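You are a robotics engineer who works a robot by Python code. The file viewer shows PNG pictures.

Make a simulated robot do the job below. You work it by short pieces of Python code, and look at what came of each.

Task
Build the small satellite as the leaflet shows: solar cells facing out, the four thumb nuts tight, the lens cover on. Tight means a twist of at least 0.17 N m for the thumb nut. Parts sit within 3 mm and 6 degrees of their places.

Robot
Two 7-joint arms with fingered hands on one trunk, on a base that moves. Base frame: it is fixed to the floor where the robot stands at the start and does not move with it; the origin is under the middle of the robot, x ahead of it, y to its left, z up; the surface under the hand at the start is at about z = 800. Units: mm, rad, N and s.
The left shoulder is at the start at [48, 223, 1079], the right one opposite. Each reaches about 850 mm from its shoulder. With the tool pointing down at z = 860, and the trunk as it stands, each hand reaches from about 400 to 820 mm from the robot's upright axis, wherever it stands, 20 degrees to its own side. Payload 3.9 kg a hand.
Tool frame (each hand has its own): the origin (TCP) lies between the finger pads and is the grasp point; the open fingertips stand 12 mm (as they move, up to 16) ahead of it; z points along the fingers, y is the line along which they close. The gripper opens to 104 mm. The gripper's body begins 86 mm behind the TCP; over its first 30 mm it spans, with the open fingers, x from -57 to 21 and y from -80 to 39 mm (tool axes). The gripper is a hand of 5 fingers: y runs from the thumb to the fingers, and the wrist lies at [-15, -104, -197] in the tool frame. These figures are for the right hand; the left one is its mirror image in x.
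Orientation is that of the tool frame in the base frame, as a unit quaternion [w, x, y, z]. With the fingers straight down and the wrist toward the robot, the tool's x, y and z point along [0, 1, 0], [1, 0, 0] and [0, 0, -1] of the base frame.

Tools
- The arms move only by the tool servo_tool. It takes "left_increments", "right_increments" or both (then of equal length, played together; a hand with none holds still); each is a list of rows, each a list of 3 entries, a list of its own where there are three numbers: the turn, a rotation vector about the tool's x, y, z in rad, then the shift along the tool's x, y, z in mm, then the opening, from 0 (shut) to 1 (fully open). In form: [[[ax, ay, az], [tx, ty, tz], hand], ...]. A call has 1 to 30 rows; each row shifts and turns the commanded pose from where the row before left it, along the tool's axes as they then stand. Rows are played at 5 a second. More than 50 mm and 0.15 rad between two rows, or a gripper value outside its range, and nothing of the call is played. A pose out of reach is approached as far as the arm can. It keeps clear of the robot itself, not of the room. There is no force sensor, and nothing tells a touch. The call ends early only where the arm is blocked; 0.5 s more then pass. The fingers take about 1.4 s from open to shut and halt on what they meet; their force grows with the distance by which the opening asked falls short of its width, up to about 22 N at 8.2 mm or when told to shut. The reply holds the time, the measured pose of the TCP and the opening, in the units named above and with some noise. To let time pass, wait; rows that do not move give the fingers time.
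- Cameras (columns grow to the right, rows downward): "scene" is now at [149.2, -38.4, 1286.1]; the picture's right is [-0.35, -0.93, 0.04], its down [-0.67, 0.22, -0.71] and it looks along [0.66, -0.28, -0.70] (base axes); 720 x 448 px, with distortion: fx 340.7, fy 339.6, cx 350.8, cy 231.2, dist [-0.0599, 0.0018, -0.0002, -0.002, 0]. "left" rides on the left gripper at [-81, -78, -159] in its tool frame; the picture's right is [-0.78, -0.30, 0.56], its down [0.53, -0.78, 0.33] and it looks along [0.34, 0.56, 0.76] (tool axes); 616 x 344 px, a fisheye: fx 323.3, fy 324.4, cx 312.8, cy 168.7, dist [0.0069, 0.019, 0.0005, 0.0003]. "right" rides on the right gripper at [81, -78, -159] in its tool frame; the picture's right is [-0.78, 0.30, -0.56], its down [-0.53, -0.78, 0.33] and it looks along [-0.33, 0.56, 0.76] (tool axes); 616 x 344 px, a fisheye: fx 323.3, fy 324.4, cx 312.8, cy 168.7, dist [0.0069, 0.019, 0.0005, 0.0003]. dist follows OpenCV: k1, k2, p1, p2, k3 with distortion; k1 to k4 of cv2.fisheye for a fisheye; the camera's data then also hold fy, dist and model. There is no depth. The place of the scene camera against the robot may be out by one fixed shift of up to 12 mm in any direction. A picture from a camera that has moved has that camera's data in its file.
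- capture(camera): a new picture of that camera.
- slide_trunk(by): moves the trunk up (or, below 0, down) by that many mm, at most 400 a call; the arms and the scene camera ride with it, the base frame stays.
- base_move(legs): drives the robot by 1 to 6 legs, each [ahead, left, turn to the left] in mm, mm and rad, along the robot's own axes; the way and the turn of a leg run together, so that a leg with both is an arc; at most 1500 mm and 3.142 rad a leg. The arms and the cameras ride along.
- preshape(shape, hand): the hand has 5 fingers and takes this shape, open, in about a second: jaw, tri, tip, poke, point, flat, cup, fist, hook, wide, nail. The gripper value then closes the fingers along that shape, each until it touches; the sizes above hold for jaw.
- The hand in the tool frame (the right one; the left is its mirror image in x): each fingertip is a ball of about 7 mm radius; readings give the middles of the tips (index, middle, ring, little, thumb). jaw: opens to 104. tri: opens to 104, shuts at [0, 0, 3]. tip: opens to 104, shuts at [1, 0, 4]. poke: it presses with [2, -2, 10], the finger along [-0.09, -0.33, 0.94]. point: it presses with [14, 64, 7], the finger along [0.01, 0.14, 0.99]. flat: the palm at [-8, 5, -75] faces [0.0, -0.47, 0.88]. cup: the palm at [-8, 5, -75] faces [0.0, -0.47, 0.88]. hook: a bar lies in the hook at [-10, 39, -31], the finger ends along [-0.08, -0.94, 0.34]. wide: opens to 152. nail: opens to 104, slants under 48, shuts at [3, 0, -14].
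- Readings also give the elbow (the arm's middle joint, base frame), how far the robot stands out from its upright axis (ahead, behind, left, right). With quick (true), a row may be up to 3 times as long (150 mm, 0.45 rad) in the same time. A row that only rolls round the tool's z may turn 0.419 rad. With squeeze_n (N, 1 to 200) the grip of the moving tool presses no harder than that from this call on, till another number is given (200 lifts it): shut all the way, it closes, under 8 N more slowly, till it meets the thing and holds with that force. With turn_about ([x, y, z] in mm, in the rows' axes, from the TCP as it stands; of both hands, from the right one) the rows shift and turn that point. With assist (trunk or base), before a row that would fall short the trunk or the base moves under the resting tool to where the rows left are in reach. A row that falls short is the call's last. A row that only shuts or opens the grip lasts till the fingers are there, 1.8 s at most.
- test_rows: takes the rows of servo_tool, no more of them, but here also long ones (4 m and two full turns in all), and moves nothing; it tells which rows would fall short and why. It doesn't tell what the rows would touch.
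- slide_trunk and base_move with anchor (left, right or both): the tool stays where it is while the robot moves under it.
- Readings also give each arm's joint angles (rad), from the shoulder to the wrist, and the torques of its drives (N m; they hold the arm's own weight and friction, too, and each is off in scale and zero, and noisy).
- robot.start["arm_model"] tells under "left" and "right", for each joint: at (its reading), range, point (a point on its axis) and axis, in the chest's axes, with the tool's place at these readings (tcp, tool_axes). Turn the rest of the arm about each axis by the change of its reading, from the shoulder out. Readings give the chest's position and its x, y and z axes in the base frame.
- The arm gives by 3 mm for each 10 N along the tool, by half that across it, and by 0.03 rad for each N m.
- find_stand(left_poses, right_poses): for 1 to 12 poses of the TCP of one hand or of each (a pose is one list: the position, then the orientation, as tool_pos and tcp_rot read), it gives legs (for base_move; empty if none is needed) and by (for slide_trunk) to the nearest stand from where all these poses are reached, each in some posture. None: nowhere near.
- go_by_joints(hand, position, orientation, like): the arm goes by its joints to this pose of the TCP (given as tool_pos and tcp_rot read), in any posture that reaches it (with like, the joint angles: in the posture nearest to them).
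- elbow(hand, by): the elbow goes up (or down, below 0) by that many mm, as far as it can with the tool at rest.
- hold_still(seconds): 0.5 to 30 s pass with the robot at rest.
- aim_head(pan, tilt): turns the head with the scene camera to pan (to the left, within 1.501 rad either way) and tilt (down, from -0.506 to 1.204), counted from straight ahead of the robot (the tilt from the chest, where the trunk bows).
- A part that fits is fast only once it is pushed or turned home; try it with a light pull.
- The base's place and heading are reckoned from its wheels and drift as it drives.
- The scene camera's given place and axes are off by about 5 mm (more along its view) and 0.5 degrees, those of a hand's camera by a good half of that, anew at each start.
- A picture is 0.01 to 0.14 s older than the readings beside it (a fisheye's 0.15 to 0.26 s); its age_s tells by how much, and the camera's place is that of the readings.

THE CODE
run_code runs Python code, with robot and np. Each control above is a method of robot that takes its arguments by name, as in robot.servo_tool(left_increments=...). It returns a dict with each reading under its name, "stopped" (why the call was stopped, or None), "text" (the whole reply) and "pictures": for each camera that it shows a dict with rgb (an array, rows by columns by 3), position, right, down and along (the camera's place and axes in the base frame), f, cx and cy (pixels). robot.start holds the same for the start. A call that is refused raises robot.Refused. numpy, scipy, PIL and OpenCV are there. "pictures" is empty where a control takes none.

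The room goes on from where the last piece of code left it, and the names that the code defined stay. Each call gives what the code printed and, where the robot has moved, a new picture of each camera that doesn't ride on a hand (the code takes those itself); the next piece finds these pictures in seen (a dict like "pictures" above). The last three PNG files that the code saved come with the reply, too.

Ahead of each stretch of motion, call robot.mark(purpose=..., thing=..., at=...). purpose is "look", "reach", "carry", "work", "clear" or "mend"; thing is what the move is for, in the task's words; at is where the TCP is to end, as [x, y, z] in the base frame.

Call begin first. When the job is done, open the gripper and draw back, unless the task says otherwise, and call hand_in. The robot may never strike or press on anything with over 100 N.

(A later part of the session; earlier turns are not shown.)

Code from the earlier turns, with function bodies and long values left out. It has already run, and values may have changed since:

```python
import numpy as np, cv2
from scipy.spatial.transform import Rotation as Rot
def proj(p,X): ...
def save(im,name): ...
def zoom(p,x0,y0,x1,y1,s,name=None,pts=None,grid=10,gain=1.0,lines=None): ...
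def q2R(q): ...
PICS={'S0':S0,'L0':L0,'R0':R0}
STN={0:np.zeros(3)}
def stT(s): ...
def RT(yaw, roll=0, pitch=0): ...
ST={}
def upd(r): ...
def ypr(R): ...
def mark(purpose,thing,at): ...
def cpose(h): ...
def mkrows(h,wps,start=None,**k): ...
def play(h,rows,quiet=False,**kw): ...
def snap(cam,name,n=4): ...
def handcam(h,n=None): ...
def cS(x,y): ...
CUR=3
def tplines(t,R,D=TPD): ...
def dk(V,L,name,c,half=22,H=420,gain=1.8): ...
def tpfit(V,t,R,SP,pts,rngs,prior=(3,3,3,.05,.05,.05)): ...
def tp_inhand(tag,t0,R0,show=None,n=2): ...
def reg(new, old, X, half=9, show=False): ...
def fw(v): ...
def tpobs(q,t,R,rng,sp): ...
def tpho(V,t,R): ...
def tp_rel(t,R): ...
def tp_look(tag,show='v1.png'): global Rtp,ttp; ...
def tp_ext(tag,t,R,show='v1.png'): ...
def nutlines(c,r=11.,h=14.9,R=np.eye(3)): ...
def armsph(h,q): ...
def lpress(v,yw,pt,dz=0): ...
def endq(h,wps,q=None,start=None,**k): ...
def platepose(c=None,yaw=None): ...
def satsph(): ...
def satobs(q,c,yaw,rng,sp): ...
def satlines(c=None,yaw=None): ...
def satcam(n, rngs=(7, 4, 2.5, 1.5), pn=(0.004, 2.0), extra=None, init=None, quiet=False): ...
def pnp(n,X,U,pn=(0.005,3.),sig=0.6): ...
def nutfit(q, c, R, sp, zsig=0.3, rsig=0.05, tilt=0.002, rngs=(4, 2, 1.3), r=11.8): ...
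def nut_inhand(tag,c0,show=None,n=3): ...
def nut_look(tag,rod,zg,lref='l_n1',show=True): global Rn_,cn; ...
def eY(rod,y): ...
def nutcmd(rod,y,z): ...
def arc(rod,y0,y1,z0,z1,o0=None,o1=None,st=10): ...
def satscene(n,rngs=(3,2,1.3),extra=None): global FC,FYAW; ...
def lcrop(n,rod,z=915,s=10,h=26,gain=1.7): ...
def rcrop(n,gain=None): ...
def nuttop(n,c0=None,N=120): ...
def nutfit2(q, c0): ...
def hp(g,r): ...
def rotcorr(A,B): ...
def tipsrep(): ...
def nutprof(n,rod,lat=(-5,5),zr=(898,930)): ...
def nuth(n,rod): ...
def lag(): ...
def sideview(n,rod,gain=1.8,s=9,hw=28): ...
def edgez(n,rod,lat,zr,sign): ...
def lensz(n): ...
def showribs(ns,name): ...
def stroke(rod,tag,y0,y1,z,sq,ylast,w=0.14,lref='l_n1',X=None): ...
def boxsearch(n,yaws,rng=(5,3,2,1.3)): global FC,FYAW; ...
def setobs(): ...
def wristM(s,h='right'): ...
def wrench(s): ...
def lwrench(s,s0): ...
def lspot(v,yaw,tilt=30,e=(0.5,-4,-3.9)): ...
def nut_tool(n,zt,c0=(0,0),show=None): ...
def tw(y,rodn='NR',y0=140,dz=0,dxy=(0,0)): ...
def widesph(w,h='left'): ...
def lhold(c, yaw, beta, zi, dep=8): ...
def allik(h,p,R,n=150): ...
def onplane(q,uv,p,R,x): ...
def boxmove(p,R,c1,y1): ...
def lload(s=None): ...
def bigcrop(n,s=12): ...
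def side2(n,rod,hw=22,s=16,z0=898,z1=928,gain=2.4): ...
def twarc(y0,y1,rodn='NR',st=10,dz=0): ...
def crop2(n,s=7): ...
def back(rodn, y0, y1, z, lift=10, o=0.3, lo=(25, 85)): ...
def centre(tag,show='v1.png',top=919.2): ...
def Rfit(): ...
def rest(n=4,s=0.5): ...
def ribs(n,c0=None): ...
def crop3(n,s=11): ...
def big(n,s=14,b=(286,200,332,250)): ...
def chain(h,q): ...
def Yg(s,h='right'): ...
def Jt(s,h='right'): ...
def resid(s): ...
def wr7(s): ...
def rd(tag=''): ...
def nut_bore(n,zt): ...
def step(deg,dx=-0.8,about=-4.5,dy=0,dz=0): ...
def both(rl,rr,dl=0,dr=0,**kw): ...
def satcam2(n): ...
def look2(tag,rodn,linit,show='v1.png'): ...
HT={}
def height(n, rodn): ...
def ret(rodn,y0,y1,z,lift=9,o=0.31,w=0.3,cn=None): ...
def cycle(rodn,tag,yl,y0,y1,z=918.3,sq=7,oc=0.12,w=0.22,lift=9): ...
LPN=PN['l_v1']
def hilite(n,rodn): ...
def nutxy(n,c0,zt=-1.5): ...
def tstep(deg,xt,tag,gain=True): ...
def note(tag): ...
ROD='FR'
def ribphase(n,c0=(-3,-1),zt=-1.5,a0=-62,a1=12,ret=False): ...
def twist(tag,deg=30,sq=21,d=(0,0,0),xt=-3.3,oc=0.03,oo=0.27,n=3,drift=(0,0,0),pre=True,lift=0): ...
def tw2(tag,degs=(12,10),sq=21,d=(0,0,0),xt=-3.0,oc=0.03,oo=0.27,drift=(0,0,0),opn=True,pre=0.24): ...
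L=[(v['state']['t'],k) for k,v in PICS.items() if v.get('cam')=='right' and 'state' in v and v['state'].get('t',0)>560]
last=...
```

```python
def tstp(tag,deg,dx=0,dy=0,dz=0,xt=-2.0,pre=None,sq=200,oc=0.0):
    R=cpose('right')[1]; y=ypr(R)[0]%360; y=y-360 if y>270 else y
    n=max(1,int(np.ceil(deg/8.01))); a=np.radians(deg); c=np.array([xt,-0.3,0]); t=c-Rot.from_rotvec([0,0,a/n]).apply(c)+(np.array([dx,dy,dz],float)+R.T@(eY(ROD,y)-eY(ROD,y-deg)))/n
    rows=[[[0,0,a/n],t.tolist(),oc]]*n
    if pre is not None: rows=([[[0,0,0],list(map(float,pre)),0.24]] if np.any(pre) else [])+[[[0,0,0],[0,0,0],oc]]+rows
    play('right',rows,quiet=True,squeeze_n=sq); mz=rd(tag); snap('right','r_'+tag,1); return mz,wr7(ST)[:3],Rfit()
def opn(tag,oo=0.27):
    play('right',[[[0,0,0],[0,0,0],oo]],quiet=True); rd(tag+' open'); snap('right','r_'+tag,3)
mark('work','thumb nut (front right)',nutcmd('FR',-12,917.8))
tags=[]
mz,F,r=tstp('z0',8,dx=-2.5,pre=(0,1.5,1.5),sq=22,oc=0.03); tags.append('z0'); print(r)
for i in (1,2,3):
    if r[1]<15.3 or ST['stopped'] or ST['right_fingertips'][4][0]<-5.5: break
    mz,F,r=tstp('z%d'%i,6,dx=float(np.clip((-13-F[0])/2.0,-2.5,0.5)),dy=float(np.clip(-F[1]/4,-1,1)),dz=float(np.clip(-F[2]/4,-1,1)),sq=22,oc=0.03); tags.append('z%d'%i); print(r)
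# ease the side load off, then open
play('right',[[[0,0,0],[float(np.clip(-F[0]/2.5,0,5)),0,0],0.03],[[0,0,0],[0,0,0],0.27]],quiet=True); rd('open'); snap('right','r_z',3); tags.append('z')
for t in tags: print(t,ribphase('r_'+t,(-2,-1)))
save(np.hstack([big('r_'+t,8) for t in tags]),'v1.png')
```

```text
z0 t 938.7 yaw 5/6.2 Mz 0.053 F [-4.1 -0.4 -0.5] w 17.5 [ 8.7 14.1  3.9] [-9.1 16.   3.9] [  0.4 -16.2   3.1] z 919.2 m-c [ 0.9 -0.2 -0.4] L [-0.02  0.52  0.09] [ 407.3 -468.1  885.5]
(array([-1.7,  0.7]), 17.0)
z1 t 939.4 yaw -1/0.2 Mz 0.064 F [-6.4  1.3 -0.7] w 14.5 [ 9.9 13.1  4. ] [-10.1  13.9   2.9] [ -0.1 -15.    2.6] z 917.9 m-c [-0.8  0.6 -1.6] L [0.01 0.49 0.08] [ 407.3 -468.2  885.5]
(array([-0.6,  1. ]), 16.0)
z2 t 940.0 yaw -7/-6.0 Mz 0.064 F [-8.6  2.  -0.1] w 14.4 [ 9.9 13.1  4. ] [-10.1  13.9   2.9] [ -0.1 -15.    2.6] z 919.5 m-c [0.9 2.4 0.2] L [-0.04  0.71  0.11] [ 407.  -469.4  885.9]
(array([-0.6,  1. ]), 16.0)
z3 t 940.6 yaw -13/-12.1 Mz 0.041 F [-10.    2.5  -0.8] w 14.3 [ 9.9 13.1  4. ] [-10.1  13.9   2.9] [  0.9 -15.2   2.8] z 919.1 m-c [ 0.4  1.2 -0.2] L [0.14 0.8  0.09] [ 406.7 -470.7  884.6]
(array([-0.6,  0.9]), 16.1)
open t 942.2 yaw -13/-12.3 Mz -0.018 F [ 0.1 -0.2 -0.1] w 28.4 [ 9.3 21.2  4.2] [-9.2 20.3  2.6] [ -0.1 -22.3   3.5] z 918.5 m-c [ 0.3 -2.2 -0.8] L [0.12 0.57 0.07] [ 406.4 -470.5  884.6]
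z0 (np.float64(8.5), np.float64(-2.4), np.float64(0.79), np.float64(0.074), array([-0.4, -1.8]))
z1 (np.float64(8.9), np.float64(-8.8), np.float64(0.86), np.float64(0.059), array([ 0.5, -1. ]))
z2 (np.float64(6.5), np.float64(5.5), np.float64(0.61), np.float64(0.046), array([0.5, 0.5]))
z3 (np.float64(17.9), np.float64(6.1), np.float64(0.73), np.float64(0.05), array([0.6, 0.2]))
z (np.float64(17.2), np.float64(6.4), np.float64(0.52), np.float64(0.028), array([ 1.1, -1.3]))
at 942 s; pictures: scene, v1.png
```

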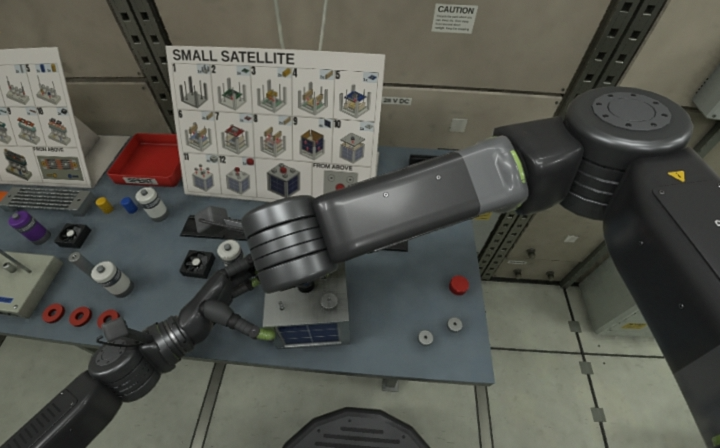

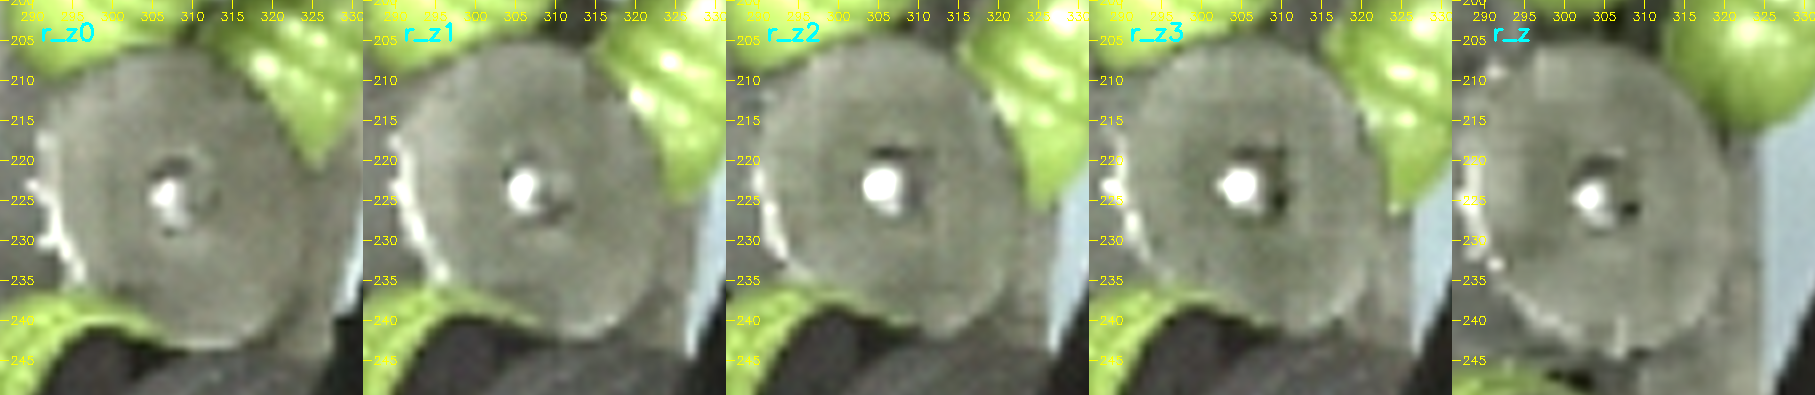

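```python
def rim(n,c0=(-2,-1),zt=-1.5,a0=-90,a1=40,s=7):
    c=nutxy(n,c0,zt); q=dict(handcam('right'),rgb=PICS[n]['rgb'],name='x')
    an=np.arange(a0,a1,1/s); rr=np.arange(10,15.5,0.06); A=np.radians(an); X=c+rr[:,None,None]*np.stack([np.cos(A),np.sin(A),0*A],-1)[None]; uv=proj(q,X).astype(np.float32)
    im=cv2.remap(q['rgb'].astype(np.float32),uv[...,0],uv[...,1],cv2.INTER_CUBIC); im=np.clip(im*110/np.median(im),0,255).astype(np.uint8).copy()
    yaw=ypr(stT(STN[CUR])[0]@q2R(PICS[n]['state']['right_tcp_rot']))[0]
    cv2.putText(im,'%s %.0f'%(n,yaw),(5,14),0,0.5,(255,255,0),1)
    for a in range(-90,40,18): cv2.line(im,(int((a-a0)*s),0),(int((a-a0)*s),10),(0,255,255),1)
    return im
names=['r_w1','r_w2','r_w3','r_a0','r_x0','r_x1c','r_x1','r_y0','r_y1','r_y','r_z0','r_z1','r_z2','r_z3','r_z']
ims=[rim(n) for n in names]; ims.append(ims[-1]*0)
save(np.hstack([np.vstack(ims[:8]),np.vstack(ims[8:])]),'v1.png')
for n in names: print(n,ribphase(n,(-2,-1)))
```

```text
r_w1 (np.float64(17.0), np.float64(6.8), np.float64(0.83), np.float64(0.065), array([-2. , -1.8]))
r_w2 (np.float64(2.2), np.float64(5.6), np.float64(0.82), np.float64(0.122), array([-2.5, -1.2]))
r_w3 (np.float64(8.6), np.float64(1.4), np.float64(0.76), np.float64(0.136), array([-3.8, -1.2]))
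r_a0 (np.float64(4.3), np.float64(5.3), np.float64(0.47), np.float64(0.062), array([-4.2, -2.5]))
r_x0 (np.float64(13.4), np.float64(-1.6), np.float64(0.91), np.float64(0.09), array([-2.4, -3.2]))
r_x1c (np.float64(13.9), np.float64(4.0), np.float64(0.99), np.float64(0.163), array([-5.1, -1.1]))
r_x1 (np.float64(12.6), np.float64(5.4), np.float64(0.9), np.float64(0.081), array([-4.8, -1.4]))
r_y0 (np.float64(9.6), np.float64(-3.7), np.float64(0.87), np.float64(0.071), array([-3.4, -0.8]))
r_y1 (np.float64(12.3), np.float64(1.7), np.float64(0.72), np.float64(0.054), array([-3.4, -1. ]))
r_y (np.float64(14.5), np.float64(-0.5), np.float64(0.74), np.float64(0.046), array([-0.2, -0.6]))
r_z0 (np.float64(8.5), np.float64(-2.4), np.float64(0.79), np.float64(0.074), array([-0.4, -1.8]))
r_z1 (np.float64(8.9), np.float64(-8.8), np.float64(0.86), np.float64(0.059), array([ 0.5, -1. ]))
r_z2 (np.float64(6.5), np.float64(5.5), np.float64(0.61), np.float64(0.046), array([0.5, 0.5]))
r_z3 (np.float64(17.9), np.float64(6.1), np.float64(0.73), np.float64(0.05), array([0.6, 0.2]))
r_z (np.float64(17.2), np.float64(6.4), np.float64(0.52), np.float64(0.028), array([ 1.1, -1.3]))
at 942 s; pictures: v1.png
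```

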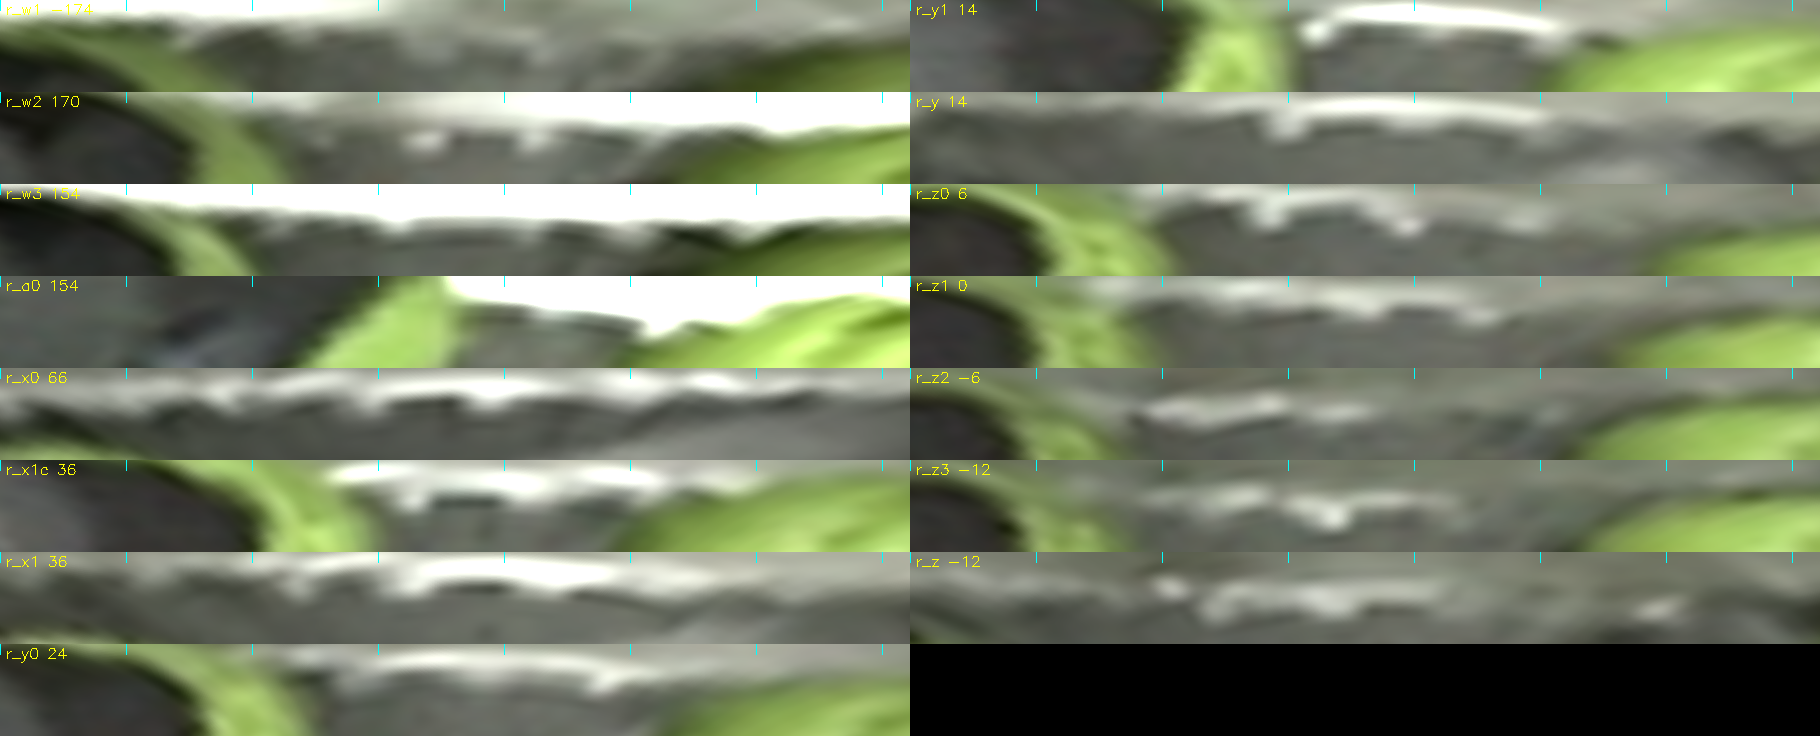

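```python
snap('scene','s_z',3); satscene('s_z')
CN=np.array([-2.0,-0.3,0])
mark('work','thumb nut (front right)',nutcmd('FR',65,917))
pc,Rc=cpose('right'); off=pc-nutcmd('FR',-13,917); print(off)
ys=np.linspace(-13,65,9)[1:]
wps=[(nutcmd('FR',y,917)+off*np.interp(y,[-13,20],[1,0])+np.array([-0.3,0.3,0])*np.interp(y,[-13,20],[0,1]),RT(y),0.3) for y in ys]
play('right',mkrows('right',wps,w=0.22,v=8,blend=0),quiet=True,quick=True); rd('at 65')
snap('scene','s_z4',3); satscene('s_z4')
c=centre('z4',top=919.3,show='v2.png'); print(ribphase('r_z4',c[:2]),ribphase('r_z4',c[:2],zt=c[2]),ribphase('r_x0',(-3,-2.5),zt=0))
save(np.vstack([rim('r_x0'),rim('r_z4')]),'v1.png')
```

```text
s_z patches 11 shift [0.25 0.48] res 0.08 
box [ 412.43 -522.86    9.01] moved [-0.17 -2.39 -0.68] n 96 good 82
[ 1.92 -5.09 -1.04]
at 65 t 945.0 yaw 65/65.5 Mz -0.011 F [-0.1 -0.3 -0.3] w 31.7 [ 9.1 23.   4.1] [-9.3 23.   2.9] [ -0.2 -23.1   3. ] z 919.8 m-c [ 1.9 -2.5 -0.5] L [0.52 0.24 0.15] [ 406.7 -469.4  886.7]
s_z4 patches 11 shift [0.03 0.17] res 0.04 
box [ 412.47 -521.97    9.35] moved [0.04 0.89 0.34] n 126 good 110
r_z4 n 143 good 117 pn [ 5.96  5.71  6.16  4.64  0.12 -0.54]
vision [ 451.61 -547.67  918.12] [65.93 -0.03 -0.16] vis-cmd [ 2.87 -1.95 -2.18] [ 0.14 -0.09  0.93]
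nut in tool [-0.6  -2.9  -1.18] world [ 450.98 -550.57  919.29]
(np.float64(0.6), np.float64(-7.1), np.float64(0.84), np.float64(0.11), array([-0.8, -2.7])) (np.float64(0.4), np.float64(-6.9), np.float64(0.85), np.float64(0.117), array([-1. , -2.5])) (np.float64(14.0), np.float64(-2.3), np.float64(0.9), np.float64(0.095), array([-3. , -2.4]))
at 945 s; pictures: scene, v2.png, v1.png
```

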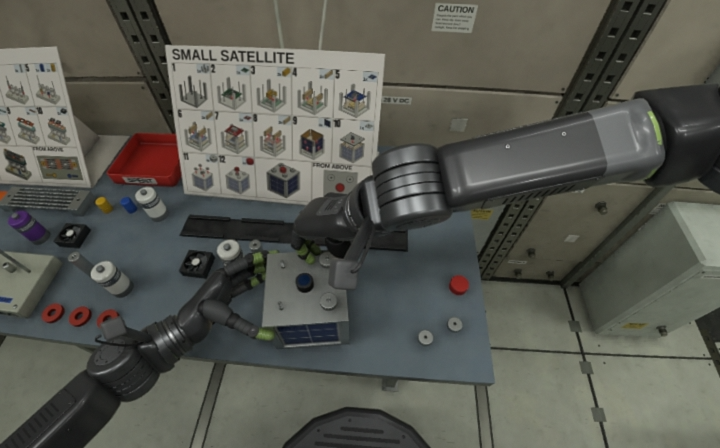

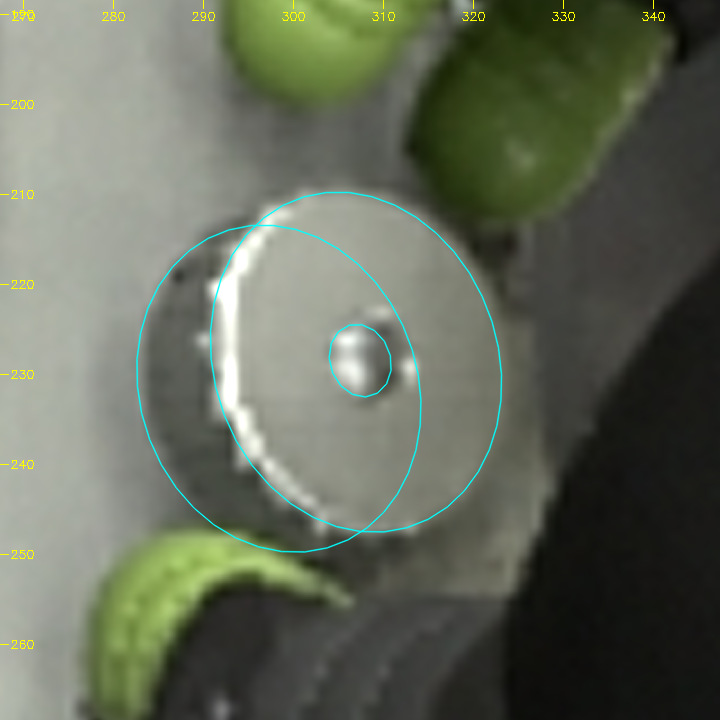

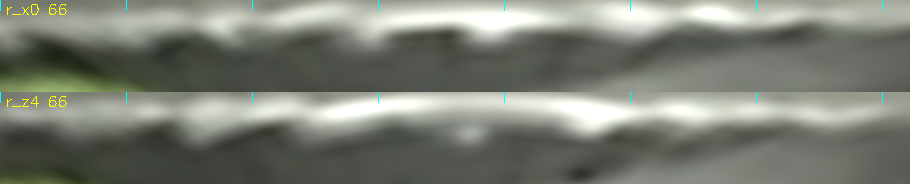

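```python
def tight(tag,pre,n=4,deg=6,Ft=-11,first=(8,-2.5),sq=22,oo=0.27,xt=-1.5):
    tags=[tag+'0']; mz,F,r=tstp(tag+'0',first[0],dx=first[1],pre=pre,sq=sq,oc=0.03,xt=xt); print('    ',r)
    for i in range(1,n):
        if r[1]<15.2 or ST['stopped'] or ST['right_fingertips'][4][0]<-5.5: break
        mz,F,r=tstp(tag+str(i),deg,dx=float(np.clip((Ft-F[0])/2.0,-2.5,0.5)),dy=float(np.clip(-F[1]/4,-1,1)),dz=float(np.clip(-F[2]/4,-1,1)),sq=sq,oc=0.03,xt=xt); tags.append(tag+str(i)); print('    ',r)
    play('right',[[[0,0,0],[float(np.clip(-F[0]/2.0,0,6)),0,0],0.03],[[0,0,0],[0,0,0],oo]],quiet=True); rd('open'); snap('right','r_'+tag,3); tags.append(tag)
    for t in tags: print(t,ribphase('r_'+t,(-1,-1)))
    return tags
mark('work','thumb nut (front right)',nutcmd('FR',30,917))
tags=tight('aa',(0,-1,0),n=5)
save(np.vstack([rim('r_'+t,(-1,-1)) for t in ['z4']+tags]),'v1.png'); snap('scene','s_aa',3); satscene('s_aa')
```

```text
aa0 t 946.9 yaw 57/57.8 Mz 0.082 F [-3.5  2.2  4.5] w 19.8 [ 8.3 13.2  1.9] [-10.5  16.5   2.1] [  2.1 -13.1   2.3] z 919.6 m-c [-0.6 -1.7 -0.7] L [ 0.27 -0.38  0.15] [ 406.8 -469.1  884.6]
     (array([-3.3,  2.1]), 16.1)
aa1 t 947.6 yaw 51/52.1 Mz 0.056 F [-7.2  0.5  1.5] w 19.3 [ 8.5 13.4  3. ] [-10.5  16.5   2.1] [  3.5 -13.    2.8] z 920.0 m-c [-1.9 -0.3 -1.3] L [ 0.25 -0.03  0.18] [ 406.9 -469.2  884.3]
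     (array([-3.1,  1.9]), 16.3)
aa2 t 948.5 yaw 45/46.3 Mz 0.057 F [-10.1  -1.2  -0.1] w 18.6 [ 8.4 13.4  2.8] [-9.4 17.   2.9] [  3.5 -13.    2.8] z 919.6 m-c [-4.6  1.7 -2.1] L [0.16 0.01 0.11] [ 406.8 -469.5  884.5]
     (array([-3.2,  1.9]), 16.3)
aa3 t 949.1 yaw 39/40.2 Mz -0.014 F [-11.2   1.5   0.1] w 19.0 [ 8.4 13.4  2.8] [-9.4 17.   2.9] [  1.6 -13.7   1.4] z 919.6 m-c [-4.7  2.  -2.1] L [ 0.14 -0.15  0.14] [ 407.  -470.5  885.5]
     (array([-3.2,  1.9]), 16.3)
aa4 t 949.6 yaw 33/34.6 Mz -0.037 F [-10.8   2.2   1.6] w 19.2 [ 8.  13.4  3.4] [-9.4 17.   2.9] [  0.9 -13.1   1.2] z 919.9 m-c [-4.3  2.  -1.8] L [ 0.15 -0.03  0.13] [ 407.  -470.6  885.5]
     (array([-3.4,  2.2]), 15.9)
open t 951.8 yaw 33/33.6 Mz 0.014 F [-0.5 -0.4 -2. ] w 27.4 [ 8.5 16.6  3. ] [-9.7 20.   3.3] [  0.6 -19.1   2.1] z 924.7 m-c [ 1.8 -1.6  3. ] L [ 0.5  -0.07  0.16] [ 406.  -469.8  886.1]
aa0 (np.float64(4.3), np.float64(-0.4), np.float64(0.93), np.float64(0.098), array([-3. ,  0.4]))
aa1 (np.float64(15.2), np.float64(0.9), np.float64(0.95), np.float64(0.086), array([-2. ,  0.6]))
aa2 (np.float64(14.5), np.float64(-4.2), np.float64(0.84), np.float64(0.1), array([-1.5,  1.5]))
aa3 (np.float64(3.0), np.float64(1.2), np.float64(0.74), np.float64(0.067), array([-1.5,  0.4]))
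aa4 (np.float64(2.8), np.float64(-4.2), np.float64(0.84), np.float64(0.079), array([-2. ,  1.2]))
aa (np.float64(3.2), np.float64(-5.6), np.float64(0.72), np.float64(0.064), array([-0.2, -1.7]))
s_aa patches 11 shift [0.04 0.12] res 0.04 
box [ 413.52 -522.48    9.92] moved [ 1.05 -0.51  0.57] n 102 good 93
at 952 s; pictures: scene, v1.png
```

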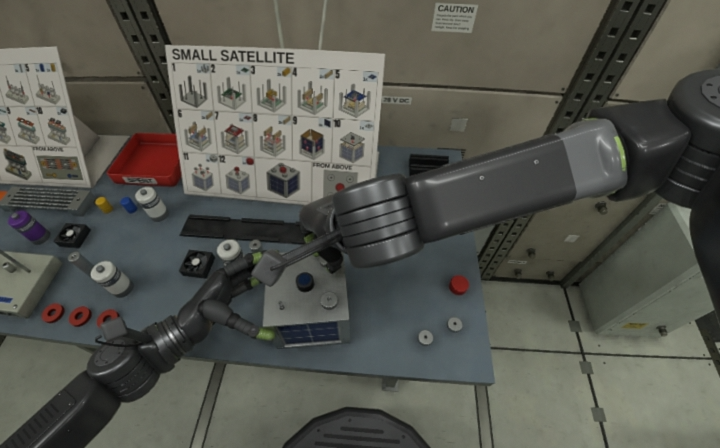

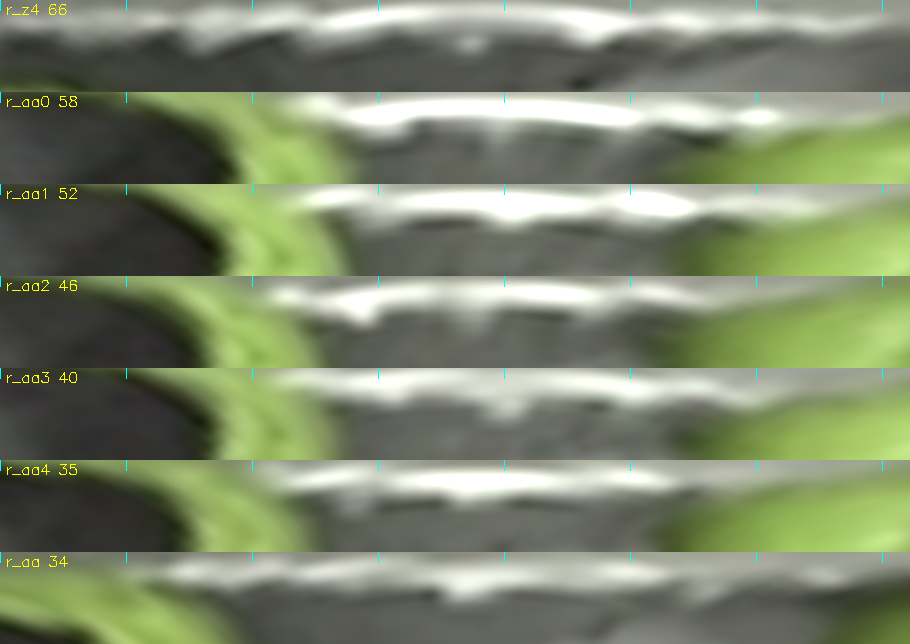

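```python
def raw(n,s=13,b=(290,207,320,245),g=1.0):
    im=PICS[n]['rgb']; gg=g*120/np.median(im[215:238,303:322]); o=zoom(im,*b,s,gain=gg,grid=5)[:int(s*(b[3]-b[1]))-2,:int(s*(b[2]-b[0]))-2].copy(); cv2.putText(o,n,(140,60),0,0.8,(0,255,255),2); return o
save(np.vstack([np.hstack([raw('r_aa%d'%i) for i in range(5)]),np.hstack([raw(n,b=(284,205,314,243)) for n in ['r_z0','r_z1','r_z2','r_z3','r_z']])]),'v1.png')
```

```text
at 952 s; pictures: v1.png
```

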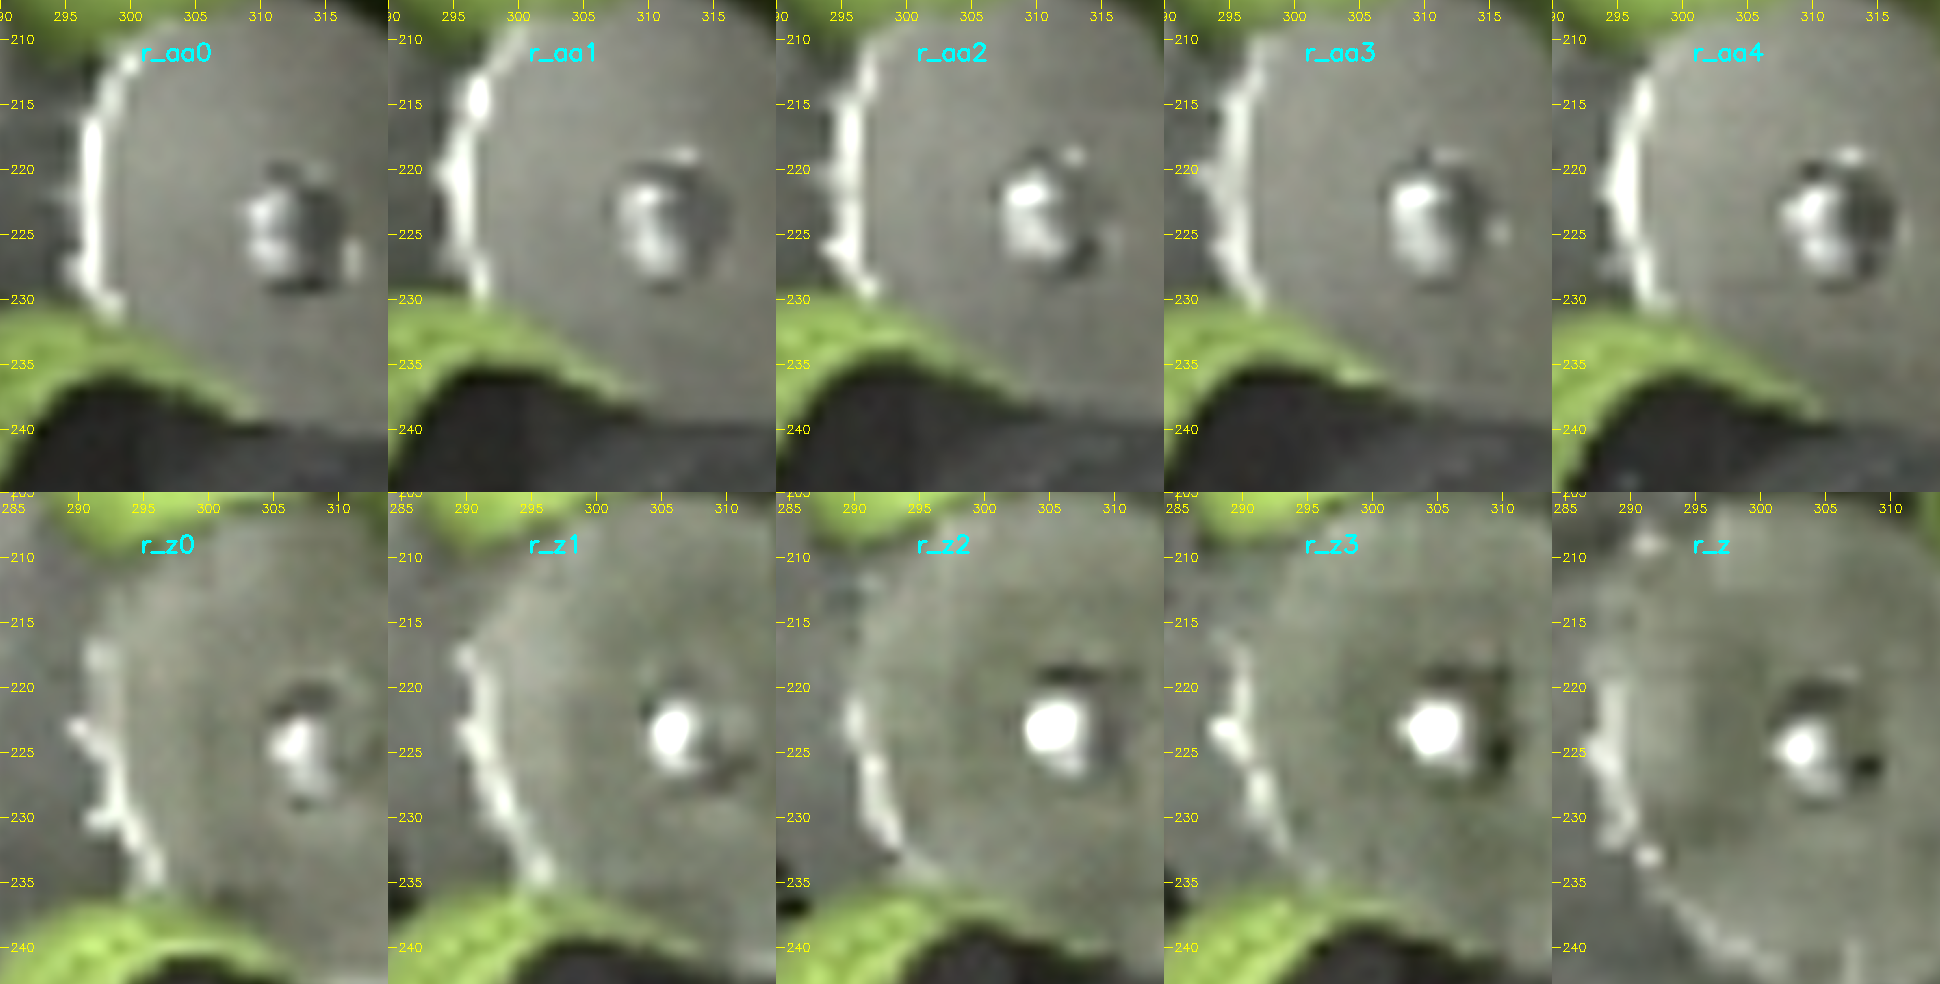

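```python
upd(robot.hold_still(seconds=0.5)); rd('now'); c=centre('ab',top=919.3,show='v2.png'); pc,Rc=cpose('right'); print(pc-nutcmd('FR',33,917))
snap('left','l_ab',3); satcam('l_ab',rngs=(4,2.5,1.5),pn=(0.008,3),init=LPN); print(hilite('l_ab','FR'),height('l_ab','FR'),hilite('l_ab','NR'),height('l_ab','NR'), HT)
save(np.hstack([side2('l_ab','FR',hw=30,s=12,z0=895,z1=940),side2('l_ab','NR',hw=30,s=12,z0=895,z1=940)]),'v1.png')
```

```text
now t 952.4 yaw 33/33.6 Mz 0.002 F [-0.5  0.3 -0.2] w 28.1 [ 8.5 16.6  3. ] [-9.7 20.   3.3] [  0.7 -18.1   1. ] z 922.6 m-c [ 2.8 -1.8  0.9] L [0.44 0.06 0.18] [ 405.9 -469.6  886.1]
r_ab n 126 good 115 pn [-2.86 -0.01 -0.46  1.44  0.28 -3.41]
vision [ 454.05 -549.08  919.79] [33.66 -0.29  0.07] vis-cmd [ 2.84 -3.52 -1.89] [-0.28 -0.1   0.66]
nut in tool [-0.4  -1.2   0.49] world [ 453.27 -550.08  919.3 ]
[ 0.31 -1.75  1.37]
l_ab n 131 good 108 pn [-6.76 -1.3   5.46  0.69 -3.11 -4.37]
919.37 909.99 919.34 909.92 {'v2': 912.58, 'v3': 912.44, 'v4': 912.03, 'v5': 911.36, 'v6': 910.91, 'v7': 910.64, 'v8': 910.36}
at 952 s; pictures: scene, v2.png, v1.png
```

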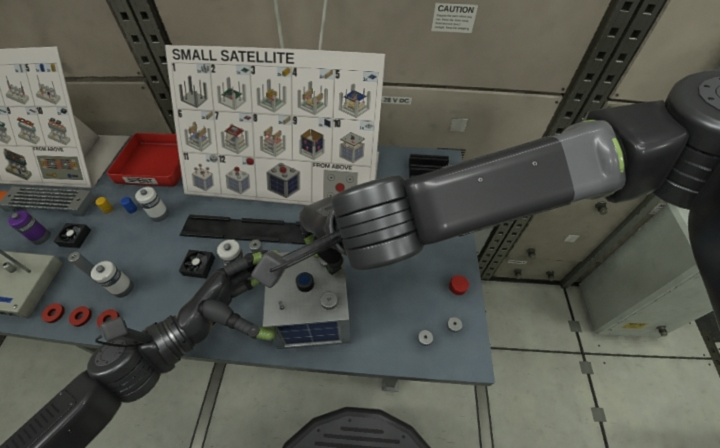

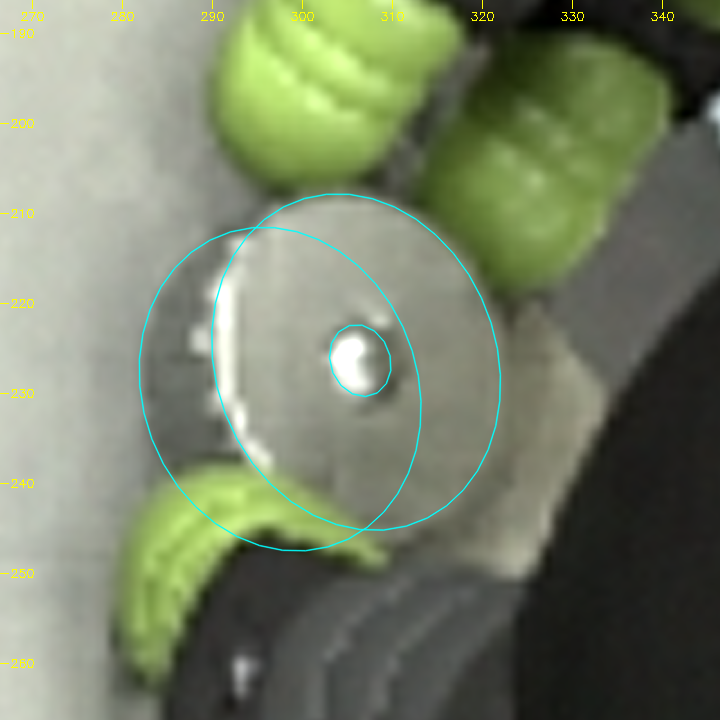

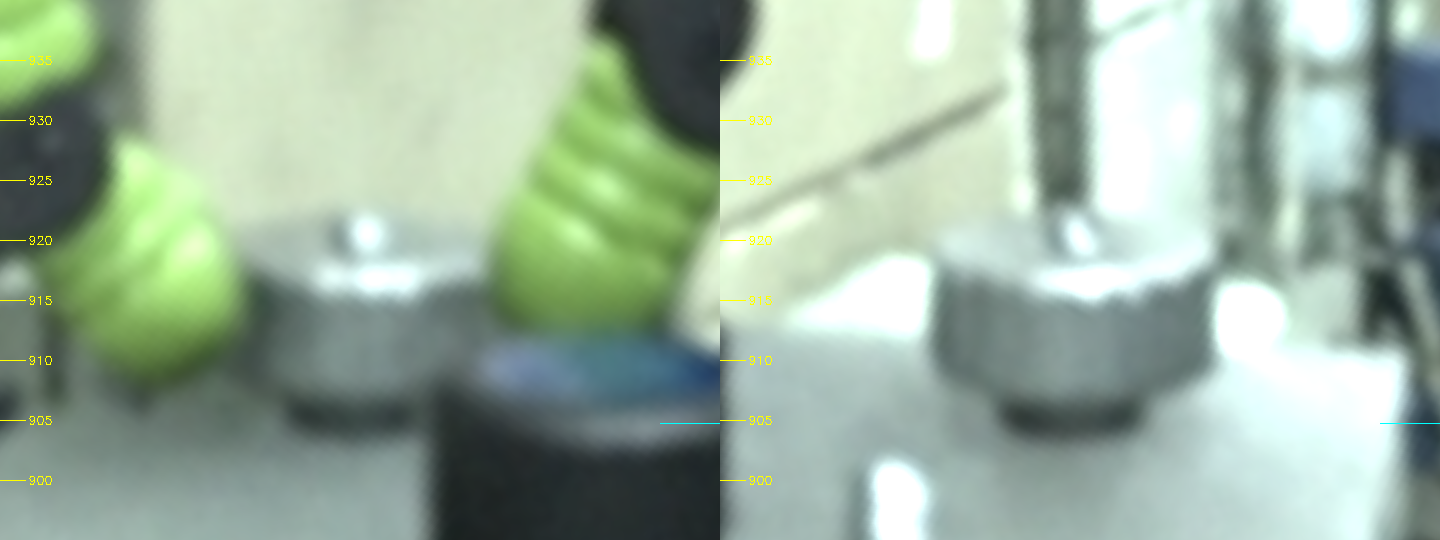

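```python
mark('work','thumb nut (front right)',nutcmd('FR',-21,917))
mz,F,r=tstp('ac0',9,dx=0,pre=(1.2,0,2.0),sq=22,oc=0.03,xt=-1.5); print(r); tags=['ac0']
for i in (1,2):
    if r[1]<15.2 or ST['stopped'] or ST['right_fingertips'][4][0]<-5.5: break
    mz,F,r=tstp('ac%d'%i,(27,27)[i-1],dx=float(np.clip((-4-F[0])/2.0,-2.5,1)),dy=float(np.clip(-F[1]/4,-1,1)),dz=float(np.clip(-F[2]/6,-0.7,0.7)),sq=22,oc=0.03,xt=-1.5); tags.append('ac%d'%i); print(r)
play('right',[[[0,0,0],[0,0,0],0.3]],quiet=True); rd('open'); snap('right','r_ac',3); tags.append('ac')
save(np.hstack([raw('r_'+t,b=(285,205,320,245)) for t in tags]),'v1.png')
```

```text
ac0 t 953.9 yaw 24/24.7 Mz 0.065 F [-3.2 -0.3 -1.5] w 18.2 [ 8.4 13.   2.6] [-8.9 16.3  3.4] [  1.3 -13.3   2.5] z 919.2 m-c [ 1.  -1.2 -0.5] L [-0.14 -0.15  0.06] [ 406.6 -470.4  884.8]
(array([-2.7,  1.9]), 15.7)
ac1 t 955.1 yaw -3/-2.3 Mz 0.078 F [-4.5  0.5  2.1] w 18.1 [ 8.4 13.   2.6] [-8.9 16.3  3.4] [  1.3 -13.3   2.5] z 919.4 m-c [ 1.7  0.3 -0. ] L [-0.06 -0.16  0.04] [ 406.5 -470.5  884.8]
(array([-2.7,  1.9]), 15.7)
ac2 t 956.3 yaw -30/-29.3 Mz 0.110 F [-5.4 -0.9  2.2] w 17.1 [ 8.4 13.   2.6] [-7.9 17.2  3.1] [  1.3 -13.3   2.5] z 919.1 m-c [ 2.   0.6 -0.7] L [-0.1   0.48  0.11] [ 406.5 -470.6  884.7]
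(array([-3.1,  2. ]), 15.9)
open t 957.8 yaw -30/-29.3 Mz -0.030 F [ 0.7 -0.3  1.9] w 32.3 [ 8.7 22.7  3.6] [-8.5 23.2  3.3] [ -0.1 -21.8   2.5] z 919.0 m-c [ 2.  -1.1 -0.8] L [ 0.   -0.17  0.06] [ 406.4 -470.6  884.8]
at 958 s; pictures: scene, v1.png
```

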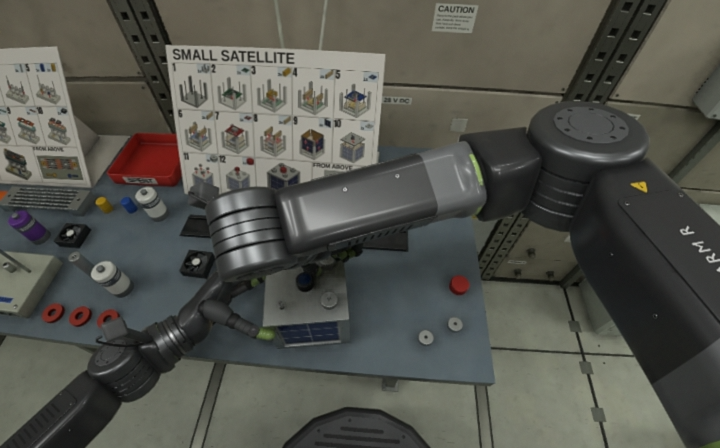

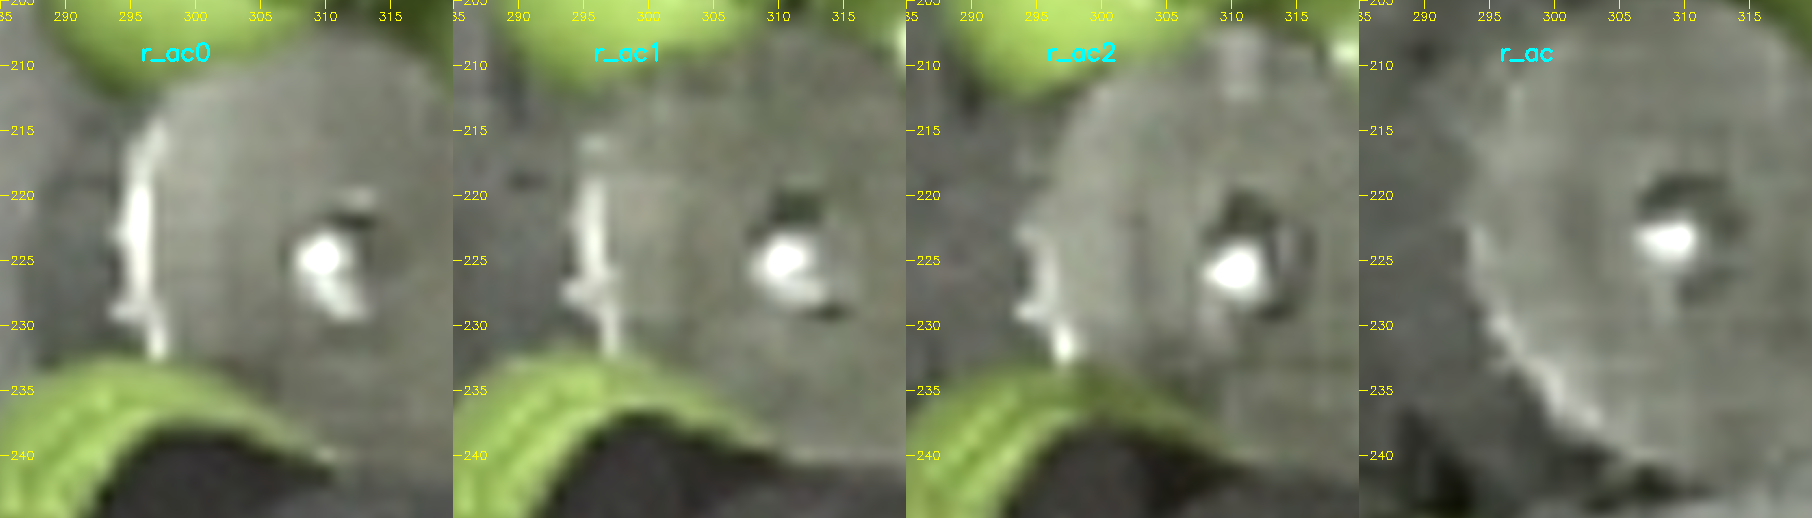

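```python
CN=np.array([-1.5,-0.3,0])
def back(rod,y1,z=917,lift=0,o=0.3,w=0.3,keep=0.0,adj=(0,0,0)):
    pc,Rc=cpose('right'); y0=ypr(Rc)[0]%360; y0=y0-360 if y0>270 else y0; off=pc-nutcmd(rod,y0,z); ys=np.linspace(y0,y1,int(np.ceil(abs(y1-y0)/10))+1)[1:]
    wps=[(nutcmd(rod,y,z+lift*np.interp(y,[y0,y0+25,y1-14,y1],[0,1,1,0]))+off*np.interp(y,[y0,y1],[1,keep])+np.array(adj,float)*np.interp(y,[y0,y1],[0,1]),RT(y),o) for y in ys]
    play('right',mkrows('right',wps,w=w,blend=0),quiet=True,quick=True); rd('back'); return off
snap('scene','s_ac',3); satscene('s_ac')
mark('work','thumb nut (front right)',nutcmd('FR',100,917))
print(back('FR',100,z=917,adj=(-1,-1,-0.5)))
c=centre('ad',top=919.2,show='v2.png')
```

```text
s_ac patches 11 shift [0.38 0.1 ] res 0.07 
box [ 413.77 -521.99    9.99] moved [0.25 0.49 0.07] n 106 good 97
back t 960.3 yaw 100/101.0 Mz -0.003 F [ 0.4 -1.  -1.8] w 33.0 [ 9.4 23.4  3.4] [-8.5 23.2  3.3] [ -0.5 -23.7   3.3] z 918.9 m-c [ 2.3 -1.5 -0.9] L [0.05 0.3  0.12] [ 406.4 -470.5  884.7]
[-0.67 -0.91 -0.52]
r_ad n 135 good 130 pn [  3.96   0.76 -15.39   0.7    1.39  -2.6 ]
vision [ 451.85 -547.93  915.15] [100.2   -0.11  -0.2 ] vis-cmd [ 1.24 -0.9  -4.63] [ 0.22 -0.07  0.2 ]
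nut in tool [-0.3  -2.4  -4.05] world [ 452.56 -550.25  919.19]
at 960 s; pictures: scene, v2.png
```

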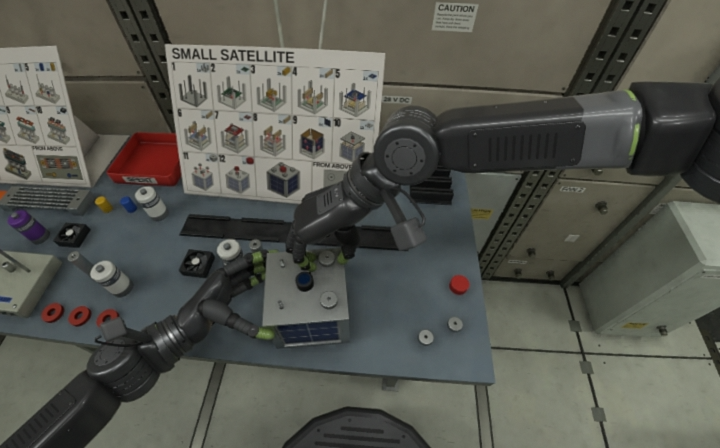

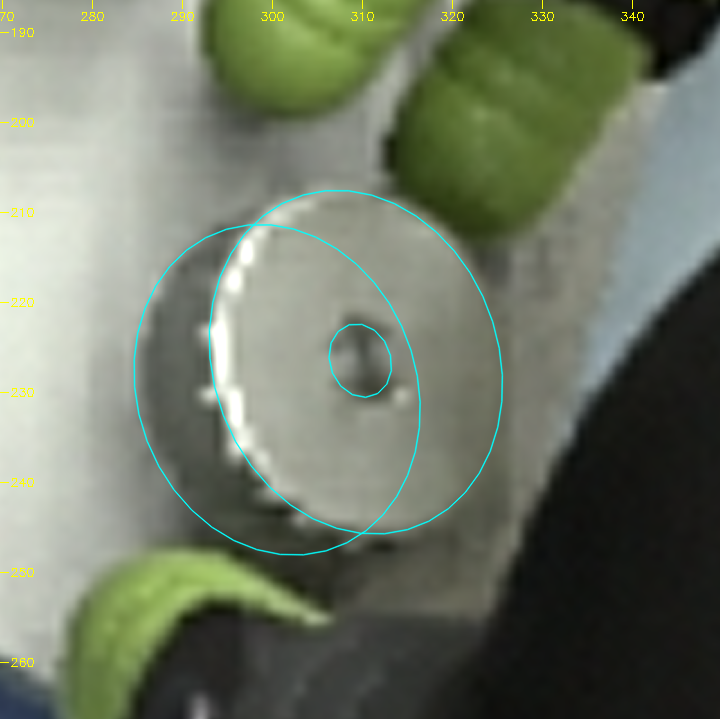

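```python
def stroke(tag,degs,pre=(0,0,0),Ft=-3,sq=22,xt=-1.5,lagstop=-2.2):
    tags=[]; F=np.array([Ft,0,0.])
    for i,deg in enumerate(degs):
        mz,F,r=tstp(tag+str(i),deg,dx=float(np.clip((Ft-F[0])/2.0,-2.5,1.2)),dy=float(np.clip(-F[1]/4,-1,1)),dz=float(np.clip(-F[2]/6,-0.7,0.7)),pre=pre if i==0 else None,sq=sq,oc=0.03,xt=xt); tags.append(tag+str(i))
        f=np.array(ST['right_fingertips'])
        if r[1]<15.0 or ST['stopped'] or f[4,0]<lagstop or f[0,1]<10: print('halt',r); break
    return tags
mark('work','thumb nut (front right)',nutcmd('FR',-25,917))
tags=stroke('ae',(18,27,27,27,27),pre=(0,0,0))
save(np.hstack([raw('r_'+t,s=10,b=(285,205,320,245)) for t in tags]),'v1.png')
```

```text
ae0 t 962.3 yaw 82/82.8 Mz 0.102 F [-2.7  2.1  0.9] w 15.7 [9.3 9.4 3.3] [-8.6 16.   3.6] [ -0.6 -16.9   1.7] z 918.9 m-c [ 2.  -2.  -0.9] L [ 0.07 -0.16  0.08] [ 406.4 -470.5  884.9]
halt (array([-4.5, -0.4]), 16.9)
at 962 s; pictures: scene, v1.png
```

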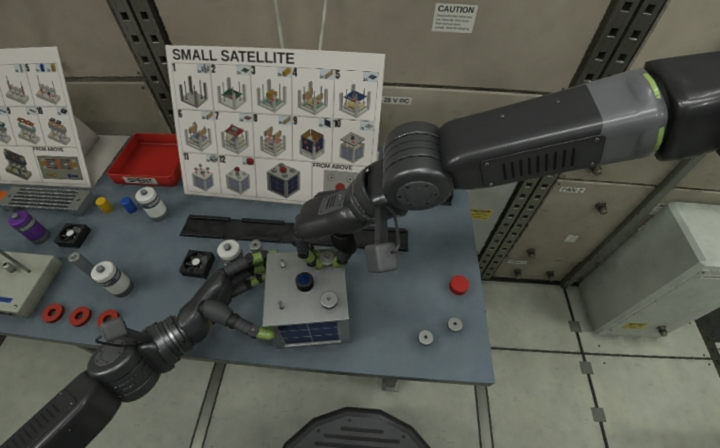

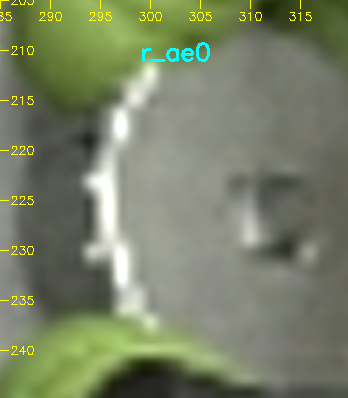

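```python
def stroke(tag,degs,pre=None,Ft=-3,sq=22,xt=-1.5,lagstop=-2.2,iy=10,i0=0):
    tags=[]; F=np.array([Ft,0,0.]) if pre is not None else wr7(ST)[:3]
    for i,deg in enumerate(degs):
        mz,F,r=tstp(tag+str(i+i0),deg,dx=float(np.clip((Ft-F[0])/2.0,-2.5,1.2)),dy=float(np.clip(-F[1]/4,-1,1)),dz=float(np.clip(-F[2]/6,-0.7,0.7)),pre=pre if i==0 else None,sq=sq,oc=0.03,xt=xt); tags.append(tag+str(i+i0))
        f=np.array(ST['right_fingertips'])
        if r[1]<15.0 or ST['stopped'] or f[4,0]<lagstop or f[0,1]<iy: print('halt',r); break
    return tags
tags+=stroke('ae',(9,9,9),Ft=-9,iy=7,lagstop=-5,i0=1)
save(np.hstack([raw('r_'+t,s=11,b=(285,205,320,245)) for t in ['ad']+tags]),'v1.png')
```

```text
ae1 t 963.2 yaw 73/74.0 Mz 0.086 F [-5.6  1.2 -2.3] w 13.7 [9.  9.4 2.3] [-6.  16.4  4. ] [ -0.3 -14.9   1.7] z 919.0 m-c [-0.3 -1.1 -0.9] L [-0.02 -0.47  0.01] [ 406.5 -470.4  884.8]
ae2 t 964.1 yaw 64/65.3 Mz 0.126 F [-7.3  2.6 -2. ] w 13.4 [9.  9.4 2.3] [-7.6 16.1  3.9] [ -0.3 -14.9   1.7] z 919.0 m-c [-1.8  0.2 -0.6] L [-0.1  -0.68  0.04] [ 406.6 -470.6  884.9]
ae3 t 964.9 yaw 55/56.3 Mz 0.153 F [-7.4 -0.3 -2.9] w 13.4 [9.  9.4 2.3] [-7.6 16.1  3.9] [ -0.3 -14.9   1.7] z 918.9 m-c [-2.2  1.  -0.3] L [ 0.   -0.81  0.05] [ 406.7 -470.7  884.9]
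at 965 s; pictures: scene, v1.png
```

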